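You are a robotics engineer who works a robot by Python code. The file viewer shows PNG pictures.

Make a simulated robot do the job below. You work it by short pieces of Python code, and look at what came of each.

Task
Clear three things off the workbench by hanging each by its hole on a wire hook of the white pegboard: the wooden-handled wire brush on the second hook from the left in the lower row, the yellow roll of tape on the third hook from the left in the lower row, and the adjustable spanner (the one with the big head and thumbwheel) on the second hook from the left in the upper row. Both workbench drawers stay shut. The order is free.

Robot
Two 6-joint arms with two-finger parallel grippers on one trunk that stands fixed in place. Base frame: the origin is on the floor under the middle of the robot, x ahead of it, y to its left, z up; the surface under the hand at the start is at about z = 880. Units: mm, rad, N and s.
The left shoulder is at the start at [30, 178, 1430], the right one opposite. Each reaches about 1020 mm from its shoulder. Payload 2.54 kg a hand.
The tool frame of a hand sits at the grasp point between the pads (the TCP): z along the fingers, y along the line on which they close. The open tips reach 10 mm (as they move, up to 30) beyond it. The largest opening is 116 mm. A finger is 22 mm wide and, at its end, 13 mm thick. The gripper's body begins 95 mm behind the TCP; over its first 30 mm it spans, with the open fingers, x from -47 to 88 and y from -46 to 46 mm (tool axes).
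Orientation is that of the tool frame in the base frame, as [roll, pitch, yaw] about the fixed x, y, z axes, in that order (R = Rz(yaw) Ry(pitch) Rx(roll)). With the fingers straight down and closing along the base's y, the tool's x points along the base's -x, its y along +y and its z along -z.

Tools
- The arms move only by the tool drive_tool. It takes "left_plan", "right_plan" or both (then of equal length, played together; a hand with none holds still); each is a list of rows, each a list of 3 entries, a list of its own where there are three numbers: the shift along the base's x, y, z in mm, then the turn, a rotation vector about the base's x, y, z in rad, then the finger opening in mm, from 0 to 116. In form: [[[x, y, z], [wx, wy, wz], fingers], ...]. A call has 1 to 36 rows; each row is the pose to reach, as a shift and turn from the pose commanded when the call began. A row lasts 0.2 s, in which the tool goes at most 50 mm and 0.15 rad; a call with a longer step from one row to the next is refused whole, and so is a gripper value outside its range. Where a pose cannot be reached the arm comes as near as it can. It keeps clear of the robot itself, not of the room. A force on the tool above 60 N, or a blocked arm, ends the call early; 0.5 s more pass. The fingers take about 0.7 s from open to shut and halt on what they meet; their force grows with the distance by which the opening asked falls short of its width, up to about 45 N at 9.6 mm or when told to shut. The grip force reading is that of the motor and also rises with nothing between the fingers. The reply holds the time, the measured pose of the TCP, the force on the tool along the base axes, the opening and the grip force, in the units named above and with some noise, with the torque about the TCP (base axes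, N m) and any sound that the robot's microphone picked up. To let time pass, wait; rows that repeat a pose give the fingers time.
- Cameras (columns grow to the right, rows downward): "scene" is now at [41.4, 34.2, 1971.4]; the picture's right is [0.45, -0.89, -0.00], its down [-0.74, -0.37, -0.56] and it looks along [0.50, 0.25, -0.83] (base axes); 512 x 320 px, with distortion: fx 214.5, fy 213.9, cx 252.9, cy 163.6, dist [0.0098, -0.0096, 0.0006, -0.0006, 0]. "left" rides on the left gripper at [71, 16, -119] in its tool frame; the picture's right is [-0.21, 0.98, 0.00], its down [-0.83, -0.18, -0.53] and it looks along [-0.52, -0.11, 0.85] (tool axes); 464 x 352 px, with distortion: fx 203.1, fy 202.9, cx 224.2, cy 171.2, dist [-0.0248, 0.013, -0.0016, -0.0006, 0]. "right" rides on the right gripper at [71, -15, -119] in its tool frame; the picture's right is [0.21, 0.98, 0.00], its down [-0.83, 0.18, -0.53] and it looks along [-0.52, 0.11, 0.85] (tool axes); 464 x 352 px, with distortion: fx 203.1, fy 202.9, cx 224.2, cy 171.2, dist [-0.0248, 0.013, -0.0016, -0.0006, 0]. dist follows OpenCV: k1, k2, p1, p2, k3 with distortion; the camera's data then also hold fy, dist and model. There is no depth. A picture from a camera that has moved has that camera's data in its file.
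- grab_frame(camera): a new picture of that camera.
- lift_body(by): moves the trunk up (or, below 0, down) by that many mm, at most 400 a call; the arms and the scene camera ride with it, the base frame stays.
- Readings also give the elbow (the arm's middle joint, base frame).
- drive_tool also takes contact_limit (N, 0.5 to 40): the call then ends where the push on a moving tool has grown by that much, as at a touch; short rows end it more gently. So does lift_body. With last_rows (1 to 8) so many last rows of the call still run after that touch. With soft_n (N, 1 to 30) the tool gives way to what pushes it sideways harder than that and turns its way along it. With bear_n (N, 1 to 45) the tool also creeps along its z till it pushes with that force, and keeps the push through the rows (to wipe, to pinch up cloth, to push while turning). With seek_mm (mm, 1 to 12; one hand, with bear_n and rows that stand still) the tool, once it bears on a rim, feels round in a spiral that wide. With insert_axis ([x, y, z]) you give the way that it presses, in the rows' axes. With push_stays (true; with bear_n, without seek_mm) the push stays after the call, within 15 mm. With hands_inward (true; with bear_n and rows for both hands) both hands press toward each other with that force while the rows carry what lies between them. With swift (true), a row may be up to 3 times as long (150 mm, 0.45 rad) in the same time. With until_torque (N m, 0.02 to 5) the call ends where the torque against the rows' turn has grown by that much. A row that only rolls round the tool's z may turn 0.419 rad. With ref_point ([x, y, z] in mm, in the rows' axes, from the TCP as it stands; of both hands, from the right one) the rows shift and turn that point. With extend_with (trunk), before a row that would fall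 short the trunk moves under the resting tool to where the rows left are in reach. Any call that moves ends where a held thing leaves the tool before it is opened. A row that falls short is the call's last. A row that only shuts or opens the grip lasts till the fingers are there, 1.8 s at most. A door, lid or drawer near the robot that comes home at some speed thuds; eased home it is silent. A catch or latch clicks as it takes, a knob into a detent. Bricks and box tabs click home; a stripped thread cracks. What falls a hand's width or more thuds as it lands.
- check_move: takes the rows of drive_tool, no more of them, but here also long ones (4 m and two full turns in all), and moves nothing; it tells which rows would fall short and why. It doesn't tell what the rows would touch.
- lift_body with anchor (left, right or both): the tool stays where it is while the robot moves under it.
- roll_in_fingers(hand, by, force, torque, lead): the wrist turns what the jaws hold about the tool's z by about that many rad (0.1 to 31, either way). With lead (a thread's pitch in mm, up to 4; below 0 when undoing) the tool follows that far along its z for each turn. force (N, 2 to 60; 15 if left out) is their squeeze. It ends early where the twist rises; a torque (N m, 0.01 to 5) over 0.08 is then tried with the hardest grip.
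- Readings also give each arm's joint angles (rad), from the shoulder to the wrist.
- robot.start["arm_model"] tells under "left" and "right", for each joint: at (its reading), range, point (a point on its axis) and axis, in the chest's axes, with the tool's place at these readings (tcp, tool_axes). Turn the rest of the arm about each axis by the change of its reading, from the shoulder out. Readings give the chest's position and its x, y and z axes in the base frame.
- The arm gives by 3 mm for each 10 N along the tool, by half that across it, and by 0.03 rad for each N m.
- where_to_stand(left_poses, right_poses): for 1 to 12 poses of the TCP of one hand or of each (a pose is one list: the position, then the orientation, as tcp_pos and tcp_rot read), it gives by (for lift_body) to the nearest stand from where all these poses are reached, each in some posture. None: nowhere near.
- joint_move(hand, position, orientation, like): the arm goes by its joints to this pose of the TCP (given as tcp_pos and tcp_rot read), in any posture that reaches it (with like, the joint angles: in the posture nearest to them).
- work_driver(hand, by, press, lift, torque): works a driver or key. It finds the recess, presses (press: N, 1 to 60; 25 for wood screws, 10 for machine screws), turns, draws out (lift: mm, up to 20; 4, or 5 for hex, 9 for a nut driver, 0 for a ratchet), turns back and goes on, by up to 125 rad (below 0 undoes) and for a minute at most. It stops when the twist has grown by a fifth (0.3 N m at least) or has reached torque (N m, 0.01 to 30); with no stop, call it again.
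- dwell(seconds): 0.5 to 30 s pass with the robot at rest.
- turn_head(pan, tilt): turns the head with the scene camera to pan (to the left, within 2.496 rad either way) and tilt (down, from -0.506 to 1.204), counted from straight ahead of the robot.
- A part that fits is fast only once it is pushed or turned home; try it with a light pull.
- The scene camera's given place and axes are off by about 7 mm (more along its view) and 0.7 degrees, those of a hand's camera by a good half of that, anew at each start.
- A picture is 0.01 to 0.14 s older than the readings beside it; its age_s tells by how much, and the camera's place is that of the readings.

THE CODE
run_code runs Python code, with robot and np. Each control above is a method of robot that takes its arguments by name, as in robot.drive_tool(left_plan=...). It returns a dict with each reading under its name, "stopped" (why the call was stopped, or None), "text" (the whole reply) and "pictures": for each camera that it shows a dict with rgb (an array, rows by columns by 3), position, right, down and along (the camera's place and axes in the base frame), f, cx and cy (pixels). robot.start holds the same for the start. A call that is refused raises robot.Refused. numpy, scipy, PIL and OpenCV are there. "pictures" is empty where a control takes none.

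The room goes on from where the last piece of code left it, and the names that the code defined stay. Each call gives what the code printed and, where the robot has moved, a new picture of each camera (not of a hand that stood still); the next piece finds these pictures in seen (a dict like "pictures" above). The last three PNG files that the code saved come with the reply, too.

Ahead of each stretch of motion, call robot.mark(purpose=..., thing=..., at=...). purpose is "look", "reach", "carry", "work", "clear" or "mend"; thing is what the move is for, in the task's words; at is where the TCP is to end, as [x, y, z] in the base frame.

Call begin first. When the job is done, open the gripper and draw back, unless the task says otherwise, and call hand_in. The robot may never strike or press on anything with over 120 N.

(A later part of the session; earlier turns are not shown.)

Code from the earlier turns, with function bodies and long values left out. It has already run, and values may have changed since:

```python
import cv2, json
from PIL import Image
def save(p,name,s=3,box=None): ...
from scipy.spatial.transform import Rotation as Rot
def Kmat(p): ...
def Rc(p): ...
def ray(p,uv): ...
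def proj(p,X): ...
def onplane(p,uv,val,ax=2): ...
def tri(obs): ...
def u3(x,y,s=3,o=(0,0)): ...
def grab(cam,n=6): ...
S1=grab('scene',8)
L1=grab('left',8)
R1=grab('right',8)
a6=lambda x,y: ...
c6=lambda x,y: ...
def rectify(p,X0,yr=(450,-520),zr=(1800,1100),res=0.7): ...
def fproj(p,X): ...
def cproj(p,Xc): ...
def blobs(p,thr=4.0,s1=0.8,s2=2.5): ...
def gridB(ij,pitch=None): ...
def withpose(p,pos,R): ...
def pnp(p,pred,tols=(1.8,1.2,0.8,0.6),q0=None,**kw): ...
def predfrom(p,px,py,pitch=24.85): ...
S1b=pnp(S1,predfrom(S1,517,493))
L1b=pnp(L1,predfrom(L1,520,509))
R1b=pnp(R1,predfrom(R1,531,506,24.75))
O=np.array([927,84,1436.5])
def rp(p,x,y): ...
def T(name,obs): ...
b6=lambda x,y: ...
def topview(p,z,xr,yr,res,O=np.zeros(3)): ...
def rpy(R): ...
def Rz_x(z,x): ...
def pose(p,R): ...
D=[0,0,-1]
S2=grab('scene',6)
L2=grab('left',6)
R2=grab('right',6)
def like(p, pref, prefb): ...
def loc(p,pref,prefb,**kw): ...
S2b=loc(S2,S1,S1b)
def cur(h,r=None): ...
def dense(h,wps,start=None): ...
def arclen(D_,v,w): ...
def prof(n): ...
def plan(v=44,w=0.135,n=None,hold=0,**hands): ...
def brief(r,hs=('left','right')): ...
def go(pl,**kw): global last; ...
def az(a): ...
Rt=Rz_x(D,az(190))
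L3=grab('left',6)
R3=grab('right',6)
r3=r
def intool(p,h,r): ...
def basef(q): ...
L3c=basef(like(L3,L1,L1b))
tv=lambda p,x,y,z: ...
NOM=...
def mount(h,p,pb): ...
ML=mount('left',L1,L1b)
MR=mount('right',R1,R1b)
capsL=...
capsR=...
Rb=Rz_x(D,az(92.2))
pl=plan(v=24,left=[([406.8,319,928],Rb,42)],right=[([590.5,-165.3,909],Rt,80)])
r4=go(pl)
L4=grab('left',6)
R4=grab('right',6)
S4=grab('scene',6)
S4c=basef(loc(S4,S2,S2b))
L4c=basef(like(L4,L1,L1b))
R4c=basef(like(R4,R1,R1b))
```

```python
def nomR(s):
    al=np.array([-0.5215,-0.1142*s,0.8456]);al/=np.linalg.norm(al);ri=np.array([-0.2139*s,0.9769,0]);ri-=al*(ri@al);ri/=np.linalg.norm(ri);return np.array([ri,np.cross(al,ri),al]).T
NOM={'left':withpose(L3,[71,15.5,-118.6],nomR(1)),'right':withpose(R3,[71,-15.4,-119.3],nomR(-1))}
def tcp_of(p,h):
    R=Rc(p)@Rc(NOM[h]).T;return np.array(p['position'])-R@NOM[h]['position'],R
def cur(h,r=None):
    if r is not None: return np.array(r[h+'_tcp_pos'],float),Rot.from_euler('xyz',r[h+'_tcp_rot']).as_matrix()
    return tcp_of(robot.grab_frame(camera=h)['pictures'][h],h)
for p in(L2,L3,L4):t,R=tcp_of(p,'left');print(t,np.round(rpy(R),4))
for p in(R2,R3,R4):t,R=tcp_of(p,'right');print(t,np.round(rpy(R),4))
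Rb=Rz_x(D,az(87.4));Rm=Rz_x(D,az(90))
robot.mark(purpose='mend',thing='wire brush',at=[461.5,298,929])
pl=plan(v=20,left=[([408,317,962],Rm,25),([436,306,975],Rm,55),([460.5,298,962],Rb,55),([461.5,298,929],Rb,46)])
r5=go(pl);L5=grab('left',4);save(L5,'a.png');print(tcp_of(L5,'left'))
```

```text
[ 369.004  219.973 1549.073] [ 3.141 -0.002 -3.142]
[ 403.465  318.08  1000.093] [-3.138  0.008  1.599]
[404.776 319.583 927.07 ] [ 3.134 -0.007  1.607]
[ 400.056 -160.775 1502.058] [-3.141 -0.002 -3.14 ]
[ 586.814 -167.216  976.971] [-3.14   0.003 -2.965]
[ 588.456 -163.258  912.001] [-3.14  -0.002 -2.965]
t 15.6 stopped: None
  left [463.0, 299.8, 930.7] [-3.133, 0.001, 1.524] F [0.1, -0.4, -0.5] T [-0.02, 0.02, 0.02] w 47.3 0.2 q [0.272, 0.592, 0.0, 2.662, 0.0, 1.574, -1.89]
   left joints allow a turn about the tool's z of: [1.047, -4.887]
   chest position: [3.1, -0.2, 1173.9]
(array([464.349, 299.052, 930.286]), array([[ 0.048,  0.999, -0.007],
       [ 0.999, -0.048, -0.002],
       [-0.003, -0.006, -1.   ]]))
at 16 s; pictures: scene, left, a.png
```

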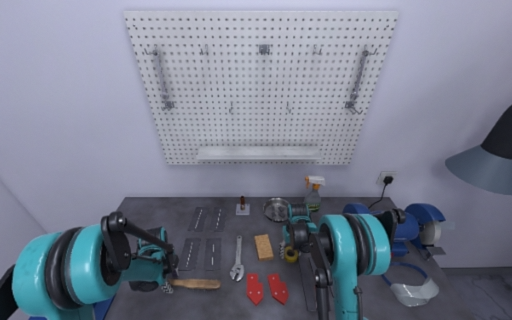

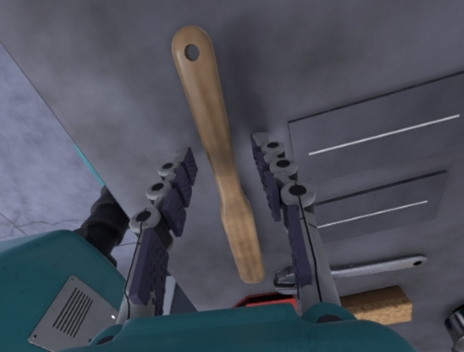

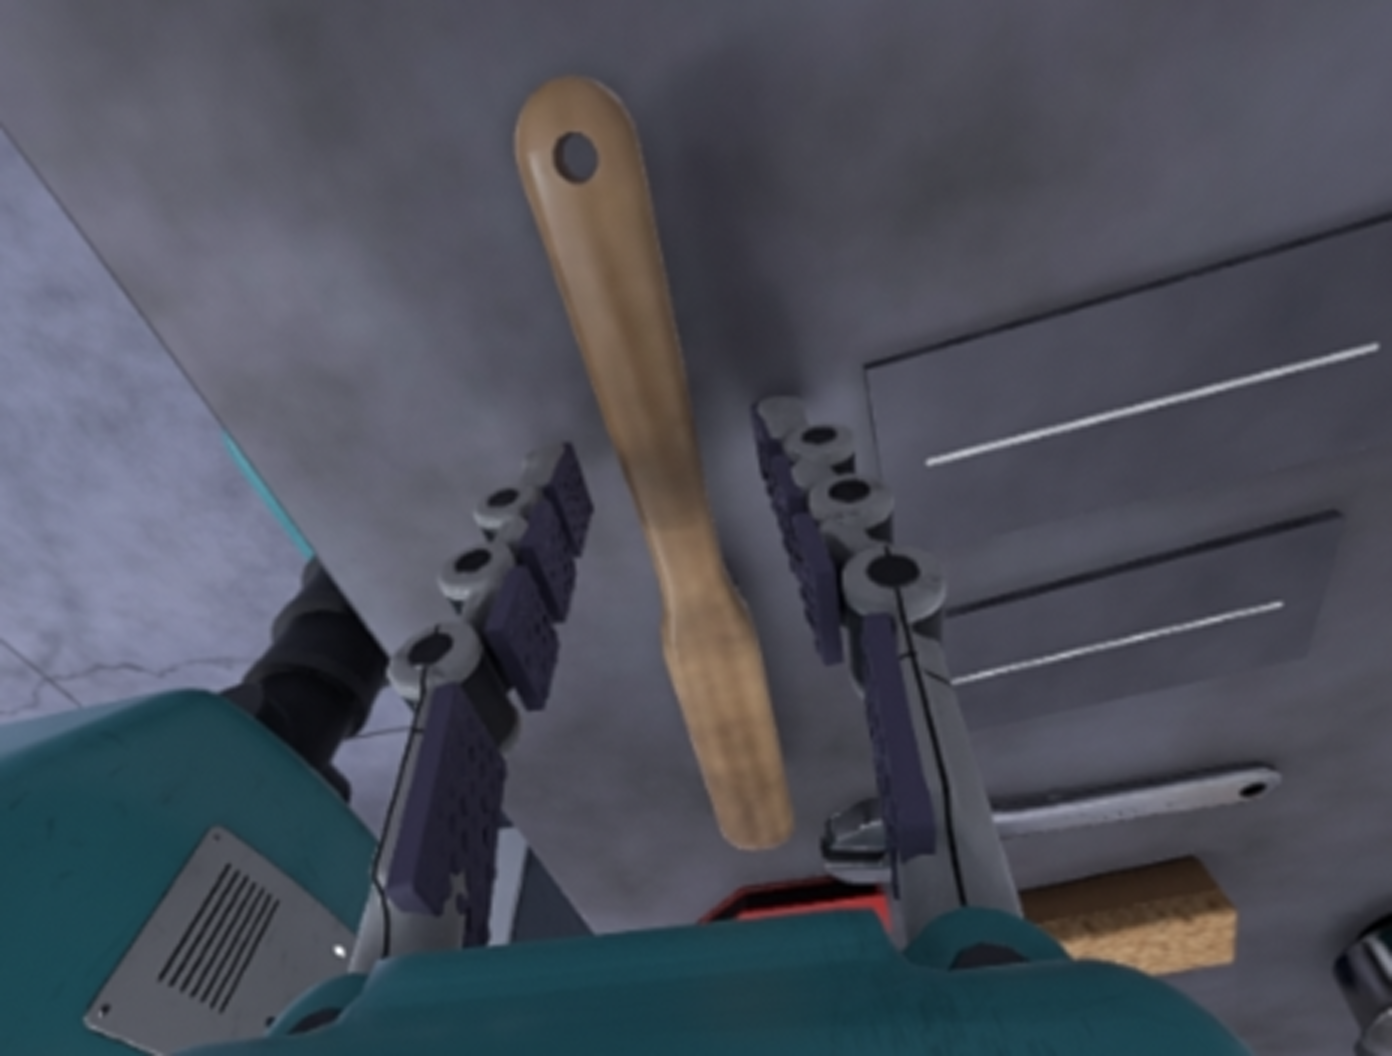

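```python
L5c=basef(like(L5,L1,L1b))
ML=mount('left',L1,L1b);MR=mount('right',R1,R1b)
print('hole',tri([(L4c,u3(554,570,16,(275,35))),(L5c,u3(575,157))]))
print('plate corner',tri([(L3c,u3(971,341)),(L4c,u3(1064,420)),(L5c,u3(866,369))]))
print('weld a',tri([(L3c,u3(1004,415)),(L4c,u3(1099,512)),(L5c,u3(927,463))]))
print('weld b',tri([(L3c,u3(1243,547)),(L4c,u3(1383,662)),(L5c,u3(1282,604))]))
print('sp hole',tri([(L3c,u3(1208,704)),(L4c,u3(1314,832)),(L5c,u3(1253,789)),(R4c,u3(1097,805))]))
Image.fromarray(np.vstack([topview(p,916,(420,500),(100,400),0.22) for p in (S4c,L4c,L5c)])).save('a.png')
save(L5,'b.png',16,(160,20,225,85))
```

```text
hole (array([465.375, 371.038, 914.99 ]), [array([ 0.2, -0.5]), array([0. , 0.6])])
plate corner (array([523.374, 297.197, 874.3  ]), [array([ 0.5, -1. ]), array([-0.7,  0.4]), array([0.1, 0.8])])
weld a (array([538.621, 262.317, 877.048]), [array([ 0.4, -0.6]), array([-0.6,  0.2]), array([0.1, 0.6])])
weld b (array([666.033, 164.809, 875.993]), [array([ 1. , -0.4]), array([-0.9,  0.1]), array([-0.4,  0.4])])
sp hole (array([670.208,  59.142, 887.557]), [array([ 0.6, -0.8]), array([0.8, 0.7]), array([-1.2,  0.5]), array([-0.3, -0.3])])
at 16 s; pictures: a.png, b.png
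```

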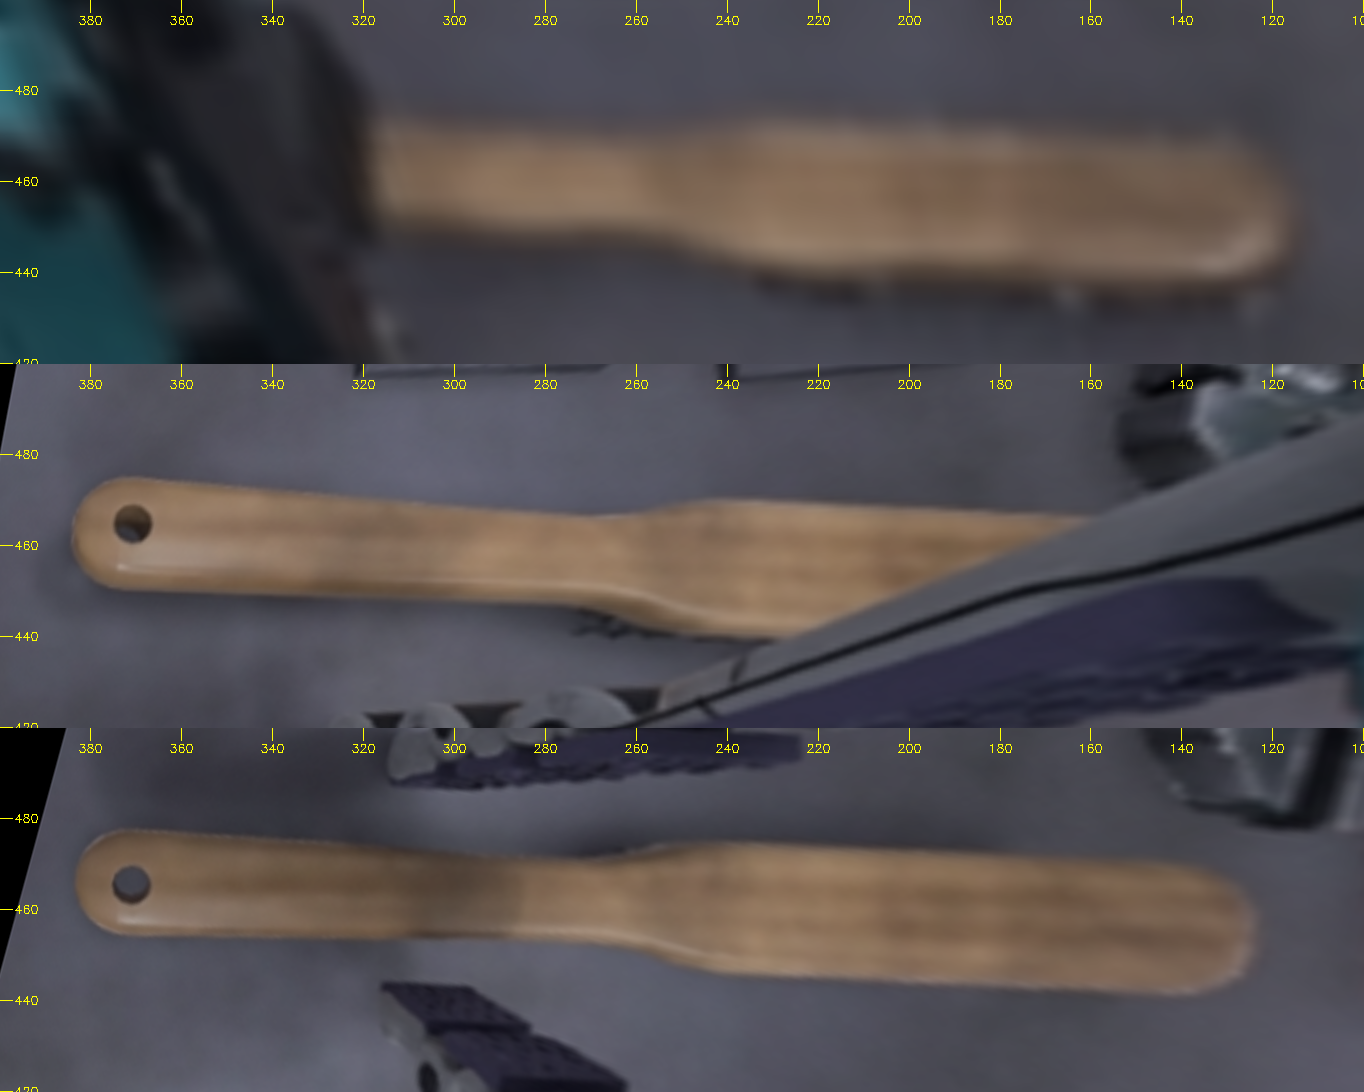

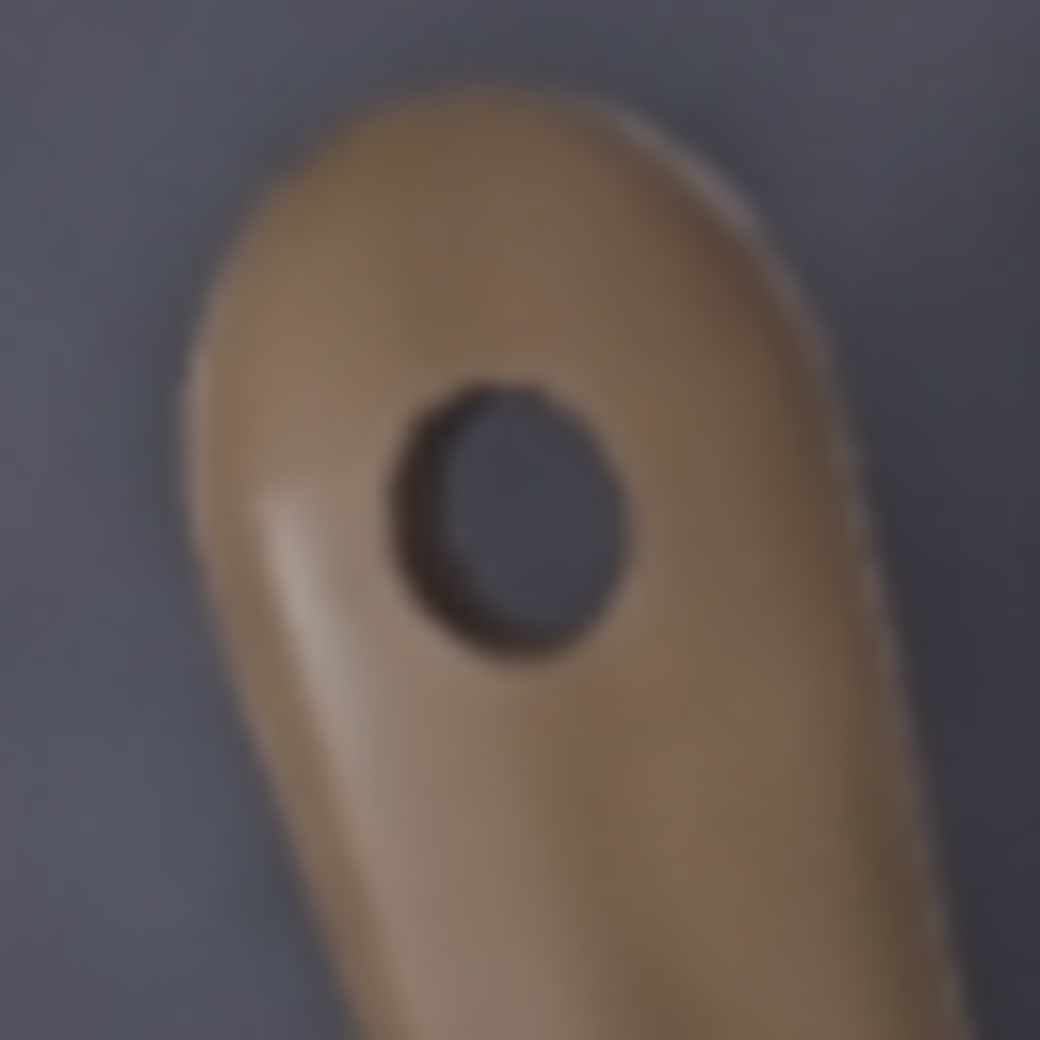

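```python
robot.mark(purpose='reach',thing='wire brush',at=[463,299,927])
z3=[0,0,0]
r6=go({'left_plan':[[[-1,0,-2.5],z3,38],[[-1.3,0,-3.5],z3,28],[[-1.3,0,-3.5],z3,20],[[-1.3,0,-3.5],z3,10],[[-1.3,0,-3.5],z3,0]]})
L6=grab('left',4)
if r6['left_grip_width']>12:
    robot.mark(purpose='carry',thing='wire brush and roll of tape',at=[463,299,1097])
    last=robot.lift_body(by=170);brief(last);r7=last
    L7=grab('left',6);R7=grab('right',6);S7=grab('scene',4);save(L6,'a.png');save(L7,'b.png');save(R7,'c.png')
```

```text
t 17.6 stopped: None
  left [461.7, 297.3, 929.0] [3.141, 0.002, 1.523] F [-0.1, 0.8, 1.7] T [-0.03, -0.01, 0.06] w 20.0 38.7 q [0.272, 0.599, 0.0, 2.679, 0.002, 1.569, -1.89]
   left joints allow a turn about the tool's z of: [1.047, -4.887]
   chest position: [2.9, -0.2, 1173.9]
t 20.2 stopped: None
  left [463.7, 299.4, 1096.2] [-3.14, 0.0, 1.523] F [0.6, -1.1, -1.7] T [0.05, -0.01, -0.01] w 20.0 38.6 q [0.272, 0.6, 0.0, 2.679, 0.0, 1.569, -1.89]
  right [588.9, -163.8, 1078.6] [-3.139, -0.002, -2.968] F [0.1, 0.8, -0.4] T [0.03, 0.01, 0.02] w 61.0 25.3 q [-0.026, 0.819, 0.0, 2.487, -0.002, 1.571, -0.15]
   chest position: [4.2, 1.0, 1343.3]
at 20 s; pictures: scene, right, left, a.png, b.png, c.png
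```

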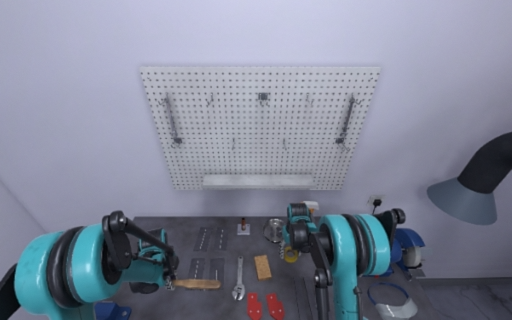

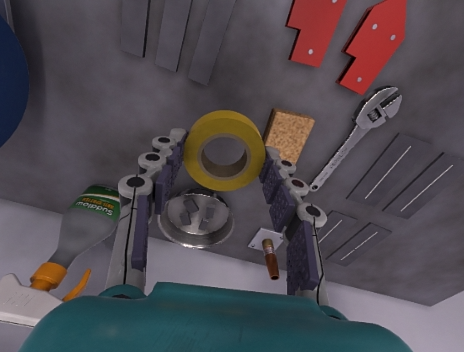

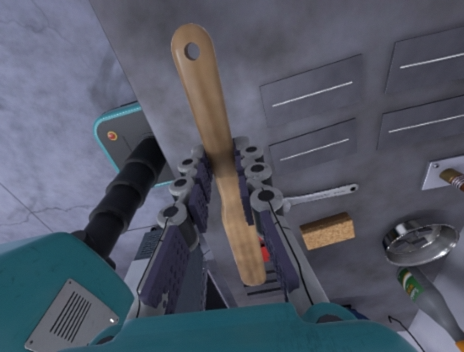

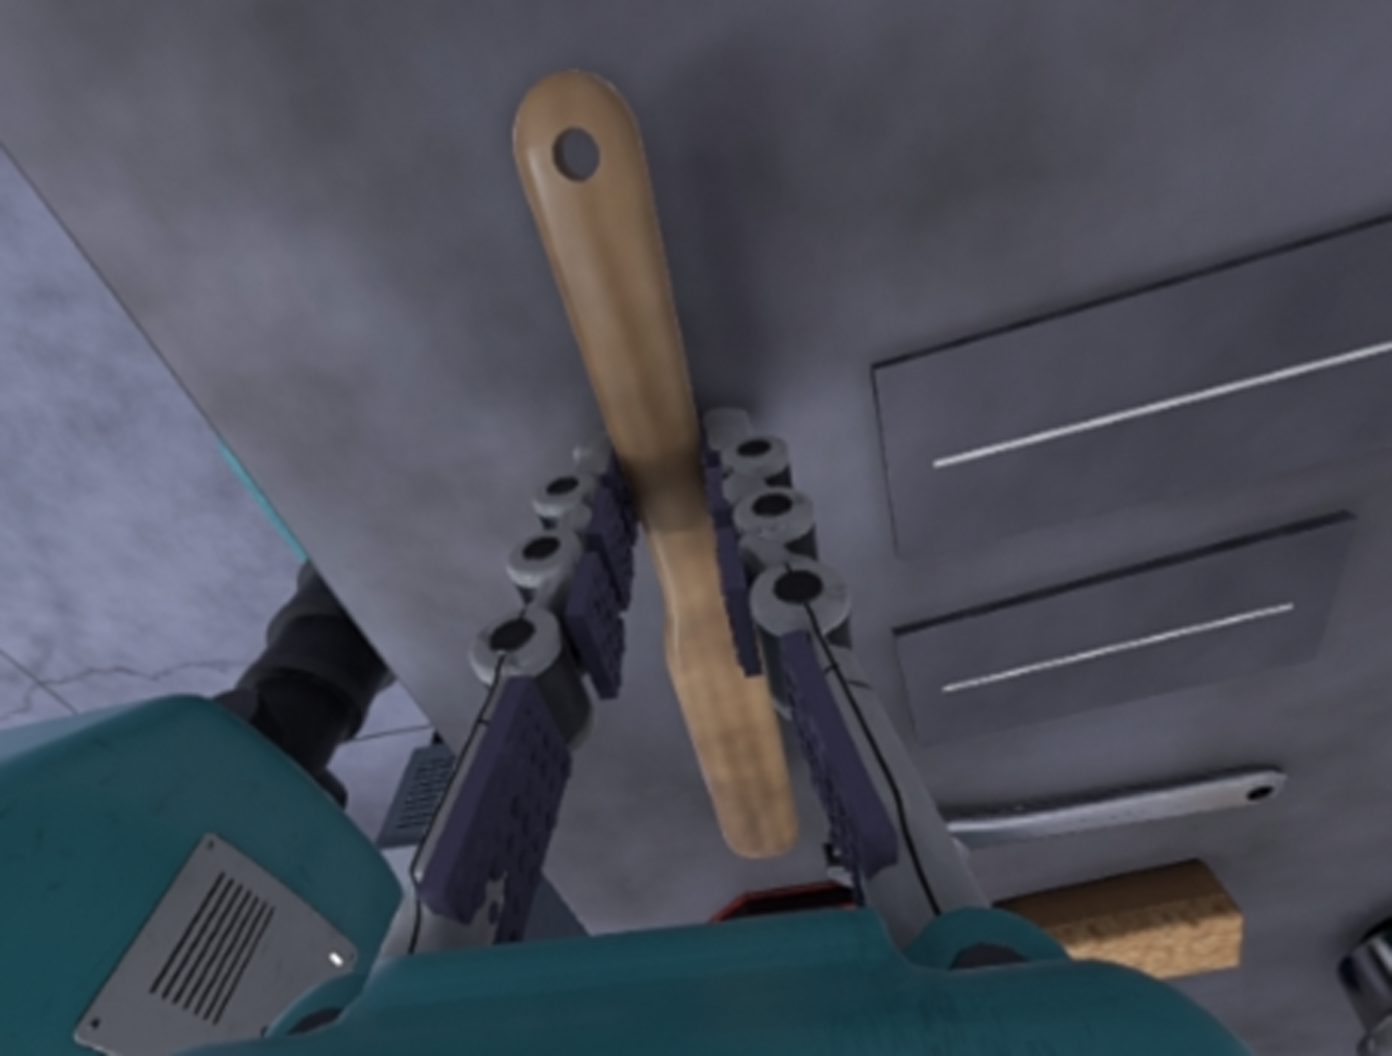

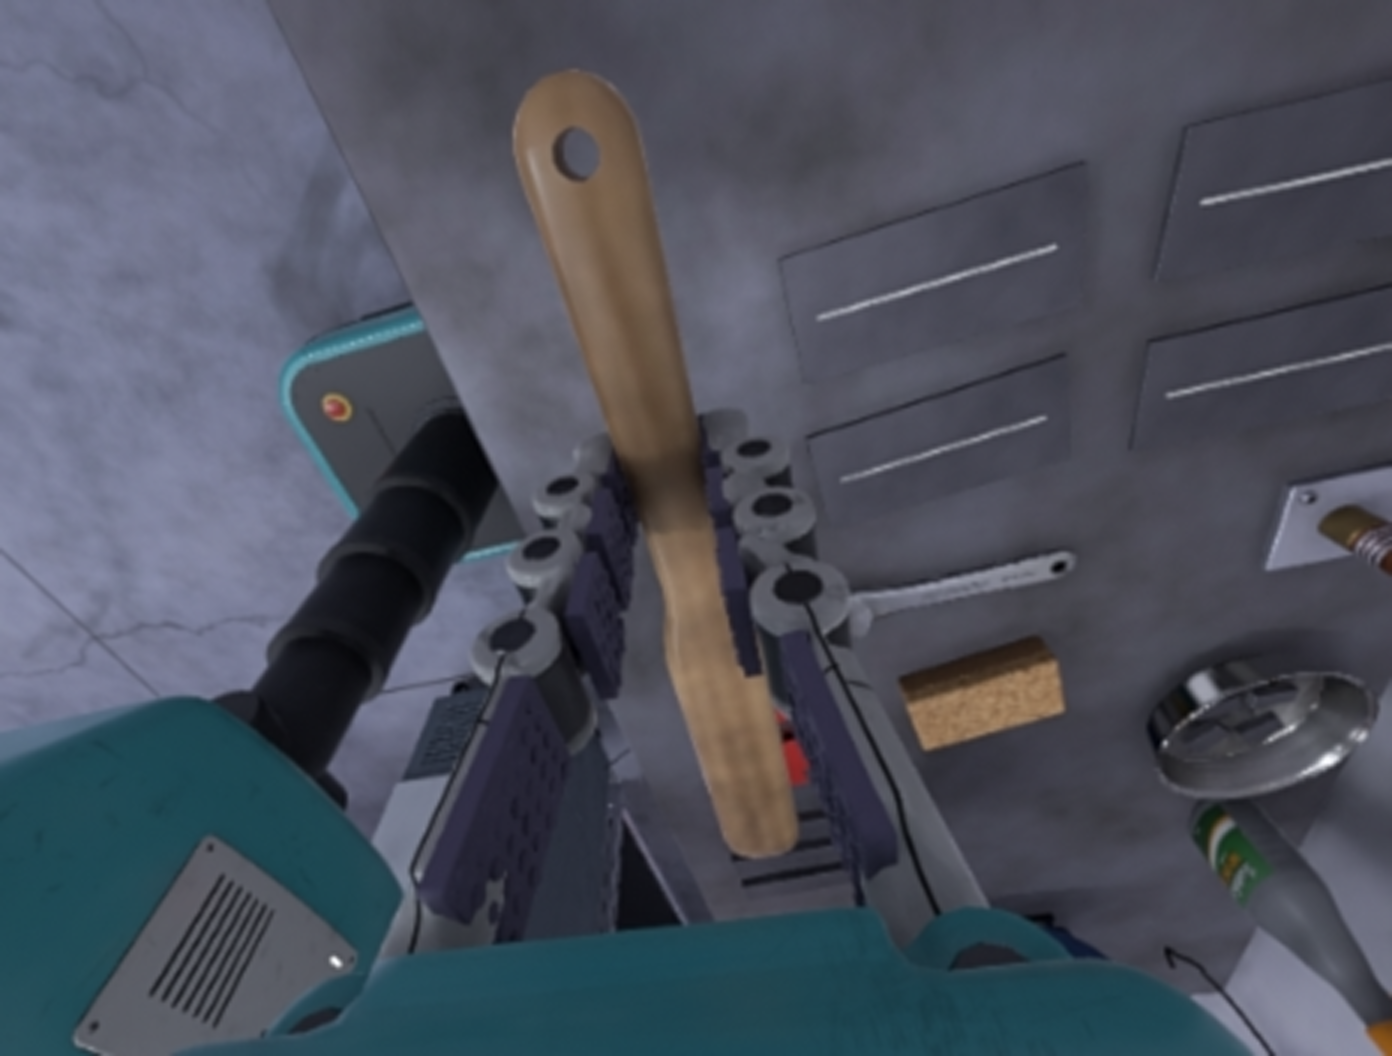

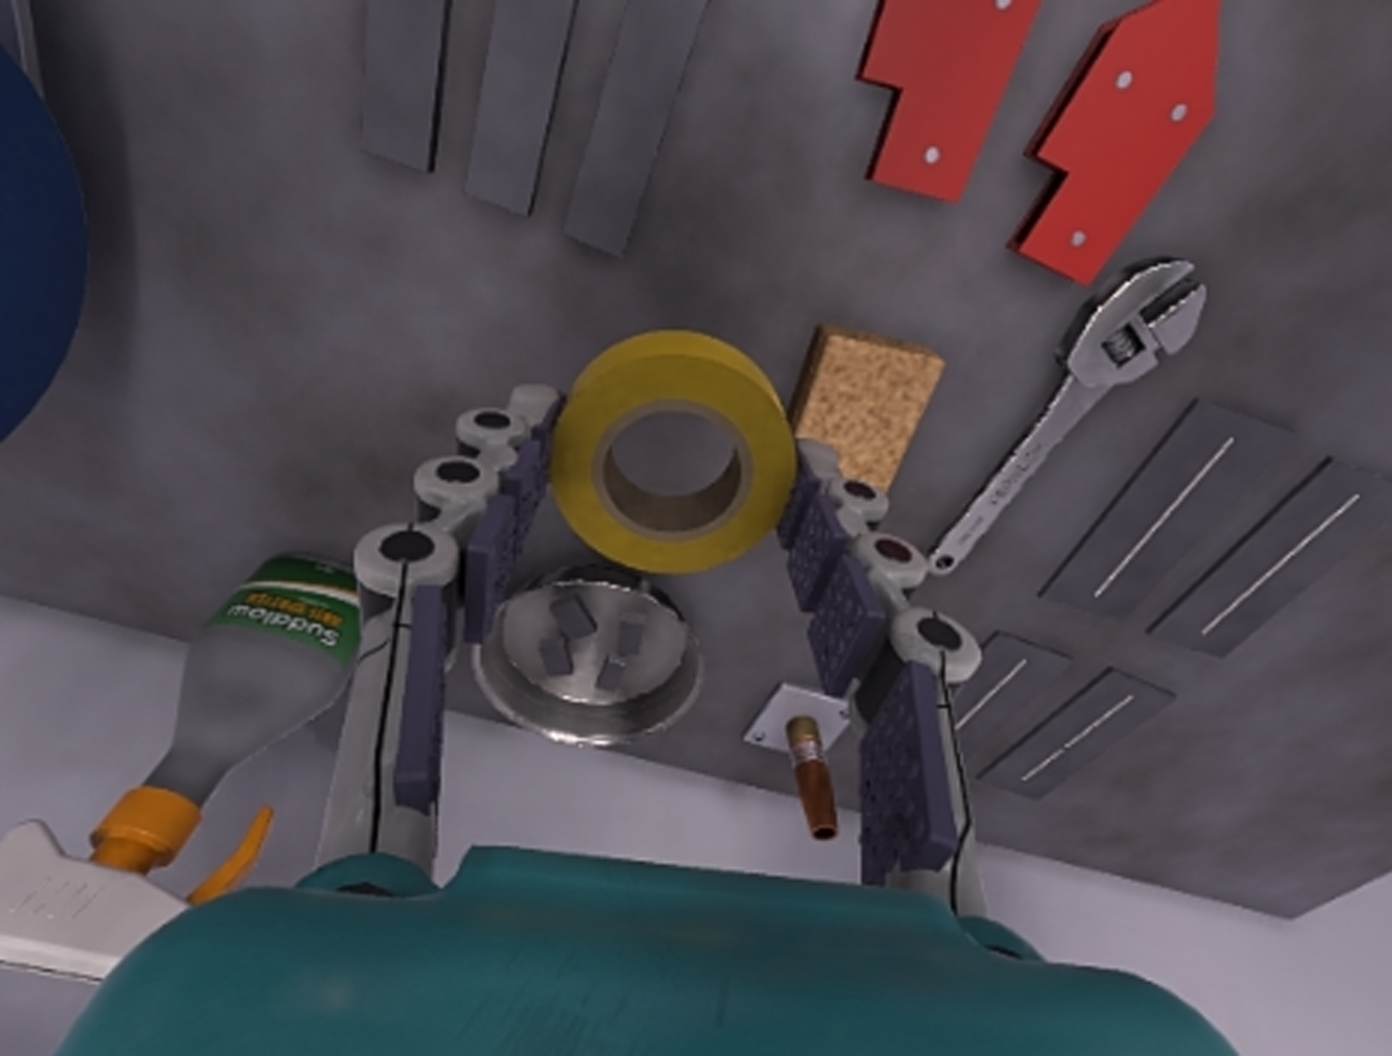

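```python
def Rtop(a,roll=0,yaw=0):
    a=np.radians(a);return Rot.from_euler('z',yaw,degrees=True).as_matrix()@Rz_x([np.cos(a),0,-np.sin(a)],[np.sin(a),0,np.cos(a)])@Rot.from_euler('z',roll,degrees=True).as_matrix()
def Rbot(a,roll=0,yaw=0): return Rtop(a,roll+180,yaw)
def ik(h,t,R,zs):
    w=np.array(t)-245*R[:,2];sh=np.array([30,178 if h=='left' else -178,zs]);d=w-sh
    q1=np.arctan2(d[1],d[0]);r=np.hypot(d[0],d[1])-100;L=np.hypot(r,d[2]);A,B=353.6,326
    th=np.arctan2(r,d[2]);q2=th-np.arccos(np.clip((A*A+L*L-B*B)/(2*A*L),-1,1));q4=th+np.arccos(np.clip((B*B+L*L-A*A)/(2*B*L),-1,1))
    M=Rot.from_euler('z',-q1).as_matrix()@R@np.array([[0,0,1],[0,1,0],[-1,0,0.]]).T
    e=Rot.from_matrix(M).as_euler('XYX')
    return np.round([q1,q2,q4,-e[0],e[1],-e[2],L],3)
print(ik('left',*cur('left',r7),1344))
HB=np.array([73,0,17.]);HT=np.array([0,0,20.])
RL=Rtop(62);tL=np.array([807,84,1467])-RL@HB
RR=Rbot(30);tR=np.array([772,-145,1388])-RR@HT
print(tL,ik('left',tL,RL,1344),tR,ik('right',tR,RR,1344))
for a,hp in((68,[838,84,1452]),(38,[850,84,1423]),(20,[860,84,1420]),(14,[860,84,1420])):
    R_=Rtop(a);print(a,ik('left',np.array(hp)-R_@HB,R_,1344))
pl=plan(left=[([570,215,1310],Rtop(78,0,45),0),(tL,RL,0)],right=[([655,-155,1280],Rbot(58,0,5),54),(tR,RR,54)],hold=1)
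print(len(pl['left_plan']),robot.check_move(**pl)['text'])
```

```text
[  0.273   0.616   2.676  -0.001   1.572  -1.891 350.752]
[ 734.564   84.    1447.739] [ -0.158   0.505   1.538  -0.084   1.089  -2.963 591.133] [ 754.679 -145.    1398.   ] [  0.064   0.365   2.062   0.111   0.527  -0.128 449.653]
68 [ -0.145   0.698   1.408  -0.058   1.191  -2.985 637.272]
38 [ -0.164   0.518   1.963  -0.206   0.68   -2.879 510.181]
20 [ -0.167   0.613   2.201  -0.428   0.385  -2.685 476.66 ]
14 [ -0.167   0.661   2.273  -0.588   0.295  -2.533 470.998]
16 every row is in reach
at 20 s; pictures: scene
```

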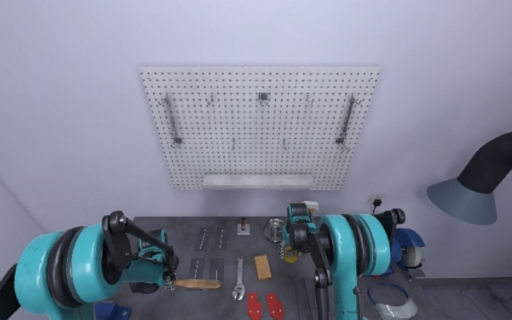

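```python
RL=Rtop(62,-4);tL=np.array([807,84,1467])-RL@HB
print(ik('left',tL,RL,1344))
pl=plan(left=[([570,215,1310],Rtop(78,0,45),0),(tL,RL,0)],right=[([655,-155,1280],Rbot(58,0,5),54),(tR,RR,54)])
robot.mark(purpose='carry',thing='wire brush (left hand) and roll of tape (right hand)',at=tL.round().tolist())
r8=go(pl)
L8=grab('left',8);R8=grab('right',8);S8=grab('scene',6);save(L8,'a.png');save(R8,'b.png');save(S8,'c.png')
print(tcp_of(L8,'left'),tcp_of(R8,'right'))
```

```text
[ -0.166   0.509   1.536  -0.088   1.089  -2.884 592.   ]
t 23.6 stopped: None
  left [733.3, 77.9, 1451.4] [3.109, -0.492, 0.078] F [-0.8, -0.4, -1.6] T [0.01, -0.06, -0.01] w 20.0 38.7 q [-0.173, 0.485, 0.0, 1.532, -0.096, 1.086, -2.873]
  right [753.7, -145.2, 1398.3] [3.132, 1.051, 3.141] F [0.1, -0.2, -0.7] T [0.02, -0.02, -0.02] w 61.0 25.3 q [-0.061, 0.347, 0.0, 2.063, -0.096, 0.52, 0.115]
   left joints allow a turn about the tool's z of: [0.0, -5.76]
   right joints allow a turn about the tool's z of: [2.793, -3.142]
   chest position: [4.2, 0.4, 1343.9]
(array([ 731.458,   77.54 , 1448.552]), array([[ 0.879,  0.063,  0.472],
       [ 0.069, -0.998,  0.005],
       [ 0.471,  0.028, -0.882]])) (array([ 755.236, -145.752, 1400.503]), array([[-0.497, -0.005,  0.868],
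       [ 0.   ,  1.   ,  0.006],
       [-0.868,  0.003, -0.497]]))
at 24 s; pictures: scene, right, left, a.png, b.png, c.png
```

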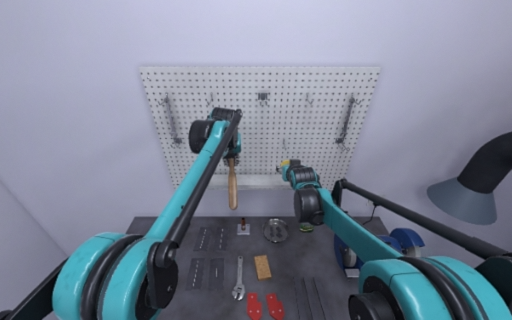

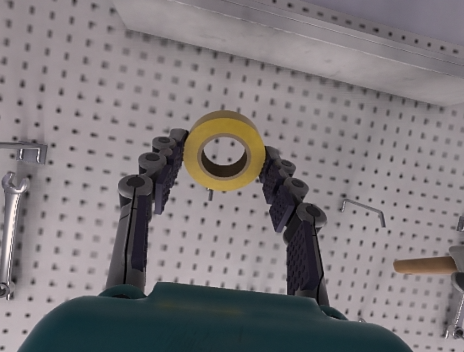

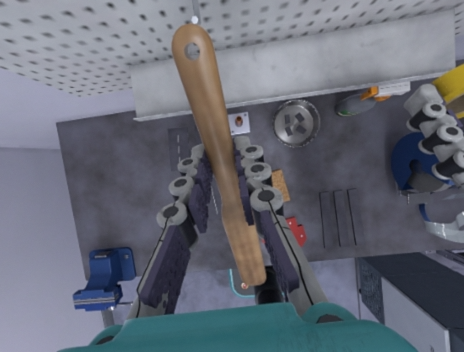

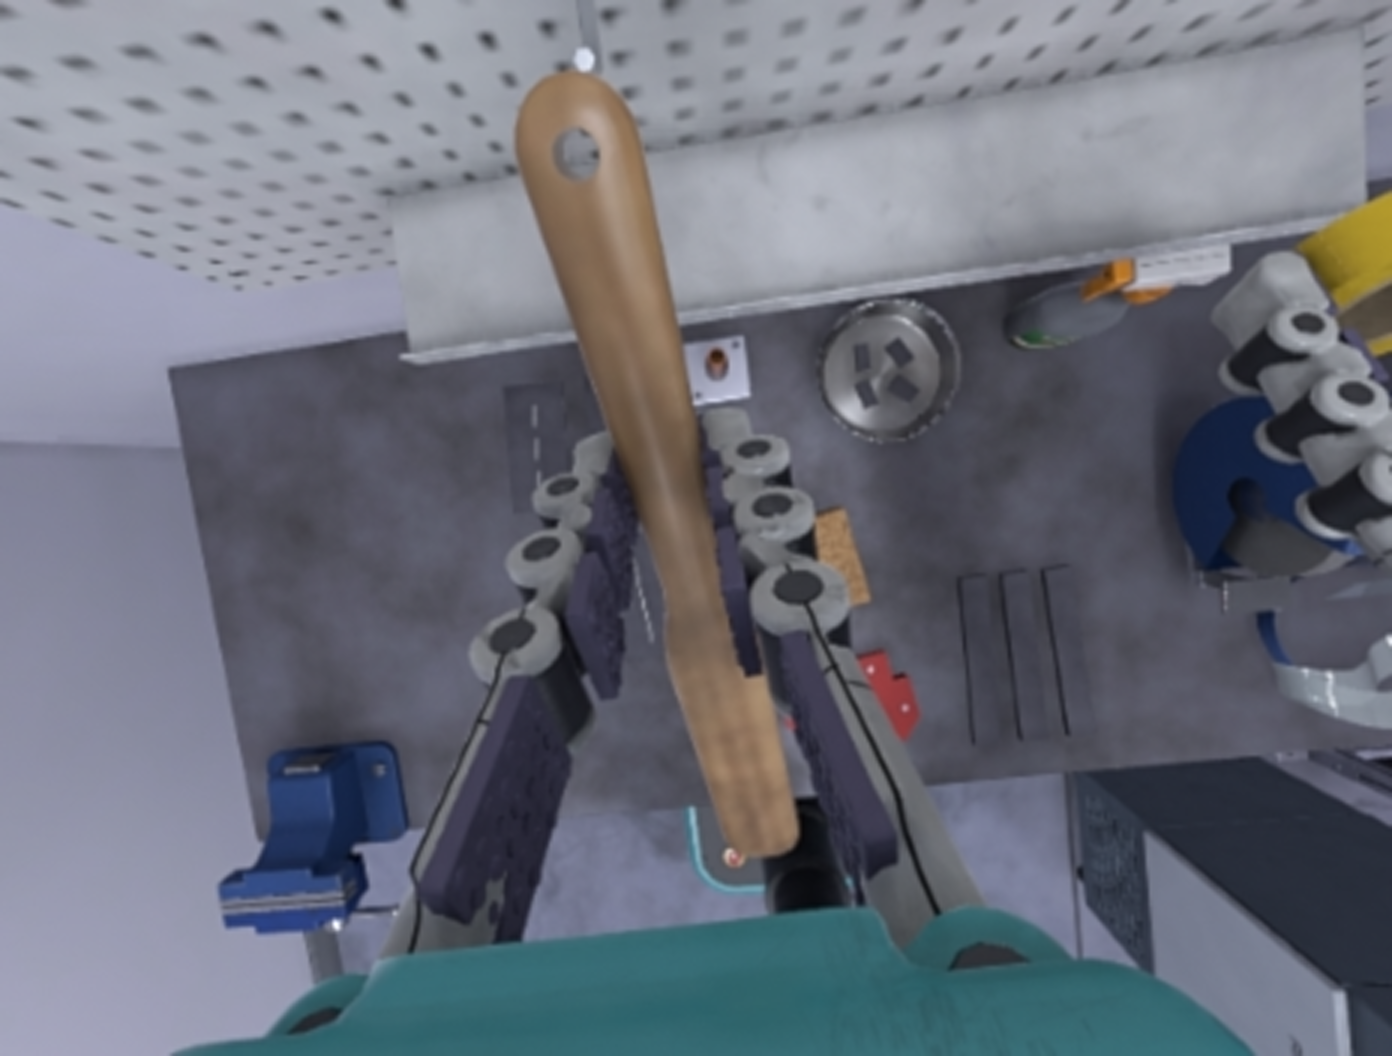

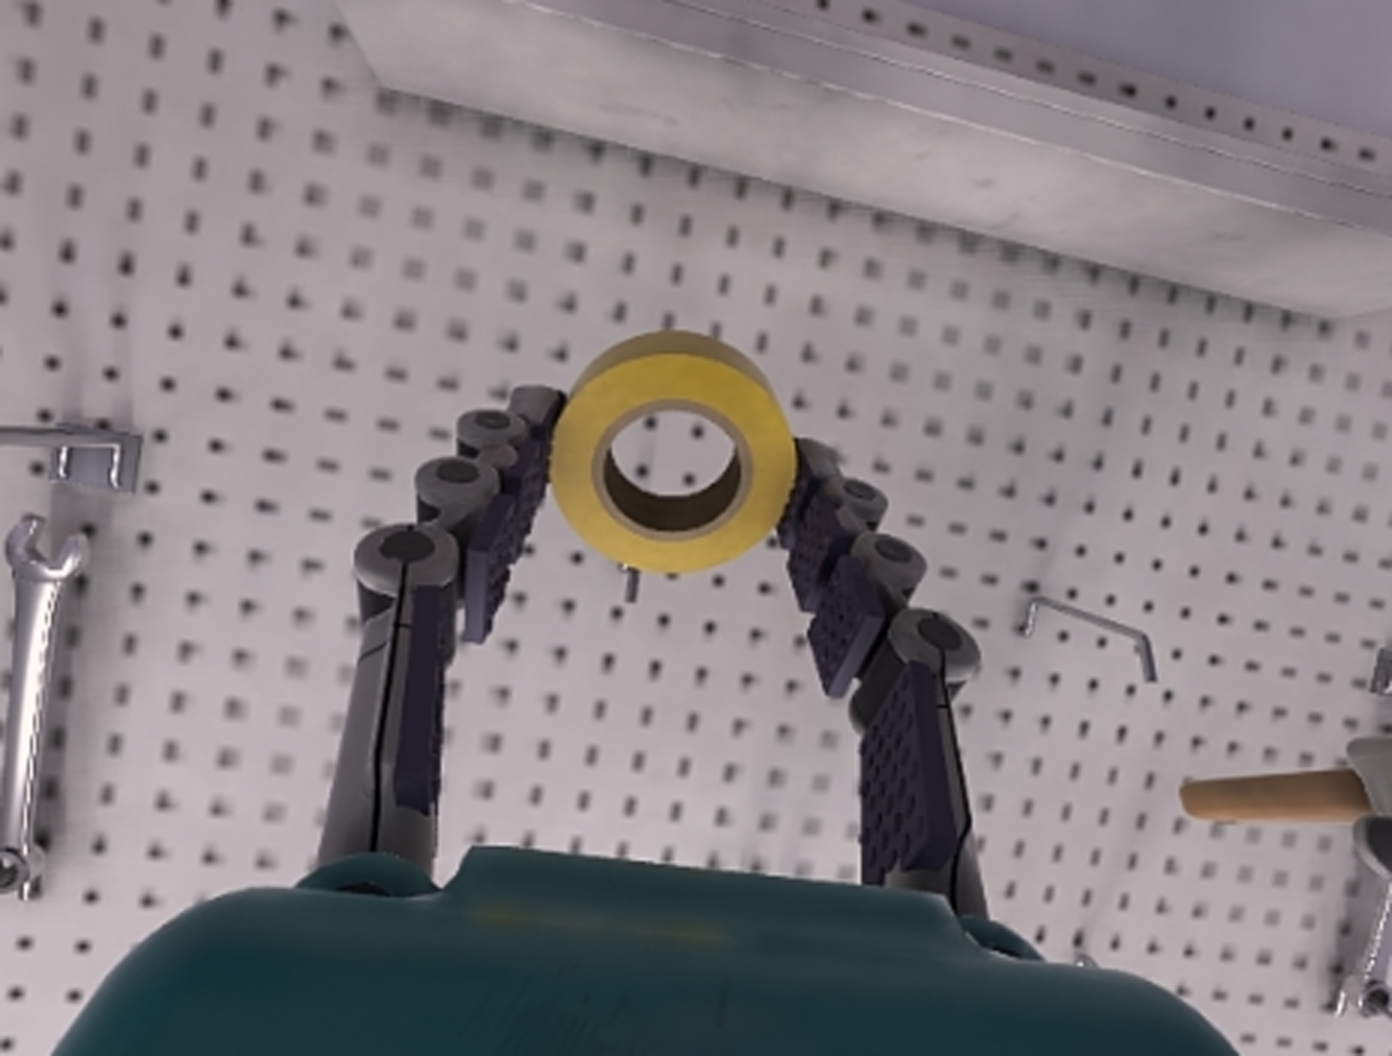

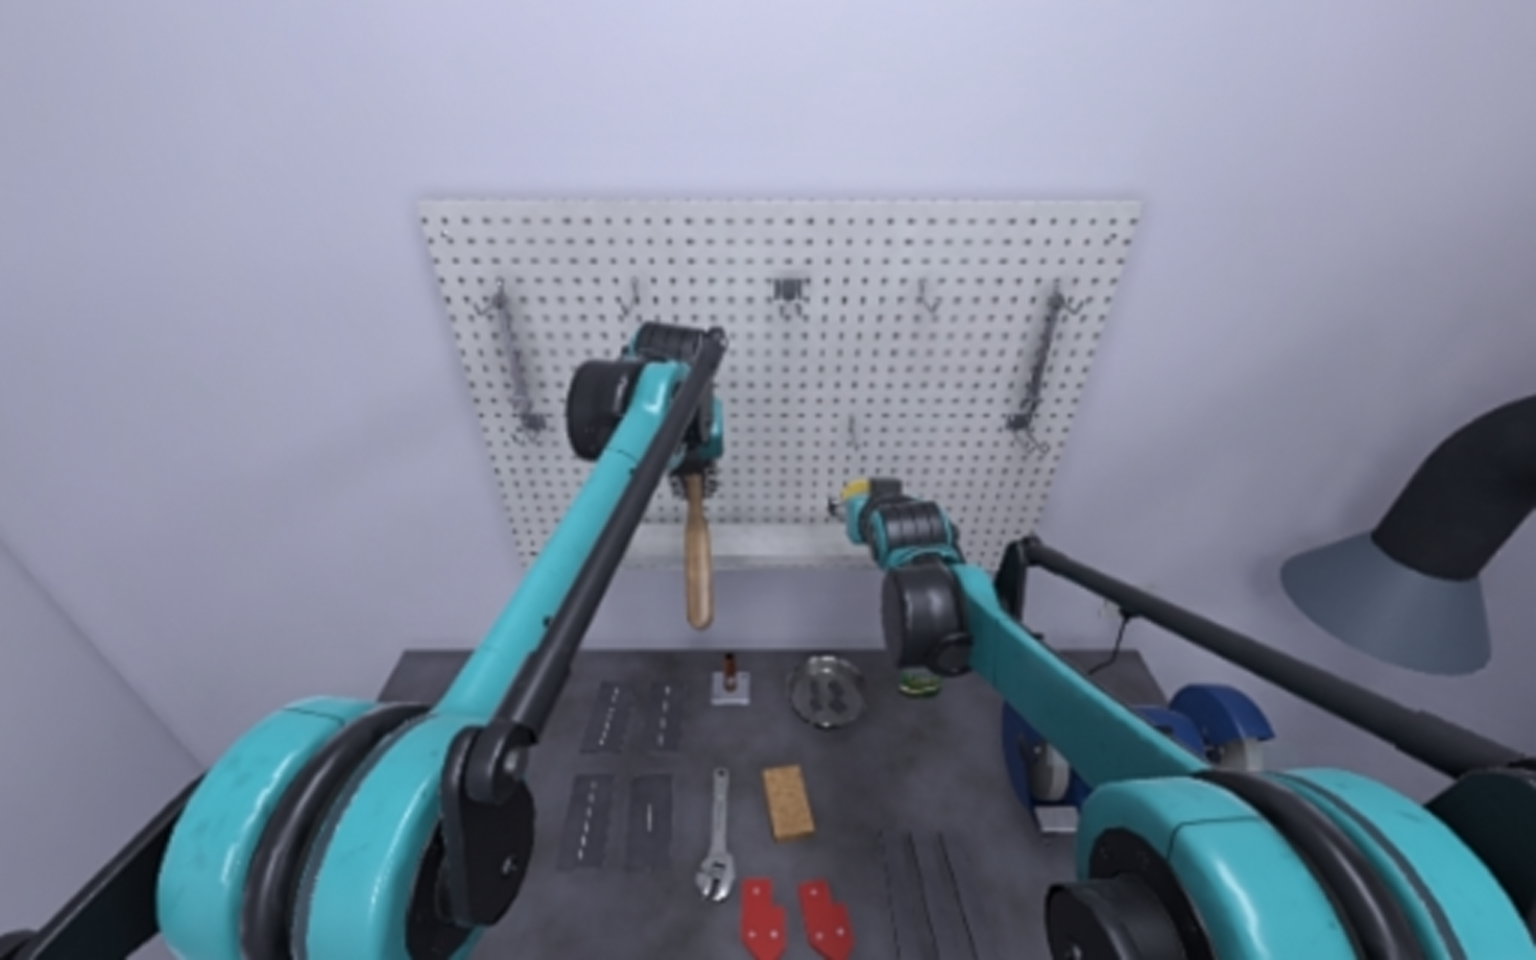

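```python
R8b=loc(R8,R1,R1b,tols=(5,2.5,1.5,1.2),s1=1.6,s2=4.5,thr=4)
L8b=loc(L8,L1,L1b,tols=(3,2,1.2,1.0),s1=1.1,s2=3,thr=4)
S8b=loc(S8,S1,S1b)
def mark(p,pts,name,s=3,box=None,col=(255,0,0),lines=()):
    im=p['rgb'];o=(0,0)
    if box: im=im[box[1]:box[3],box[0]:box[2]];o=box[:2]
    im=cv2.resize(im,None,fx=s,fy=s,interpolation=cv2.INTER_CUBIC)
    f=lambda uv:((np.array(uv)-o+.5)*s-.5)
    for uv in pts: cv2.circle(im,tuple(int(round(x)) for x in f(uv)),2,col,-1)
    for l in lines: cv2.polylines(im,[np.round(f(l)*16).astype(np.int32)],False,(0,255,0),1,cv2.LINE_AA,4)
    if name: Image.fromarray(im).save(name)
    return im
mark(L8b,fproj(L8b,gridB(L8b['ij'])),'a.png',3,(0,0,464,130))
def sideview(p,y,xr,zr,res):
    xs=np.arange(xr[0],xr[1],res); zs=np.arange(zr[1],zr[0],-res)
    X,Z=np.meshgrid(xs,zs); P=np.stack([X.ravel(),np.full(X.size,y),Z.ravel()],1)
    uv=fproj(p,P).reshape(X.shape+(2,)).astype(np.float32)
    im=cv2.remap(p['rgb'],uv[...,0],uv[...,1],cv2.INTER_CUBIC)
    st_=10 if res<0.25 else 50
    for z in range(int(np.ceil(zr[0]/st_))*st_,int(zr[1]),st_):
        v=int((zr[1]-z)/res);cv2.line(im,(0,v),(12,v),(255,255,0),1);cv2.putText(im,str(z),(14,v+4),0,0.4,(255,255,0),1)
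    for x in range(int(np.ceil(xr[0]/st_))*st_,int(xr[1]),st_):
        u=int((x-xr[0])/res);cv2.line(im,(u,0),(u,12),(255,255,0),1);cv2.putText(im,str(x),(u-12,24),0,0.4,(255,255,0),1)
    return im
Image.fromarray(sideview(R8b,0,(-150,10),(-40,60),0.12)).save('b.png')
save(L8,'c.png',14,(160,0,230,75))
print(mount('right',R8,R8b)['position'],MR['position'],mount('left',L8,L8b)['position'],ML['position'])
```

```text
n 383 rms 0.325 origin [ 931.43    83.431 1439.256] drot deg [ 0.389  0.045 -0.034]
n 130 rms 0.276 origin [ 922.537   85.417 1433.612] drot deg [-0.277  0.279 -0.131]
n 535 rms 0.126 origin [ 924.814   87.138 1437.336] drot deg [-0.091  0.39  -0.129]
[  75.594  -14.818 -121.769] [  71.563  -13.536 -120.232] [  76.187   17.278 -119.046] [  73.393   16.203 -117.364]
at 24 s; pictures: a.png, b.png, c.png
```

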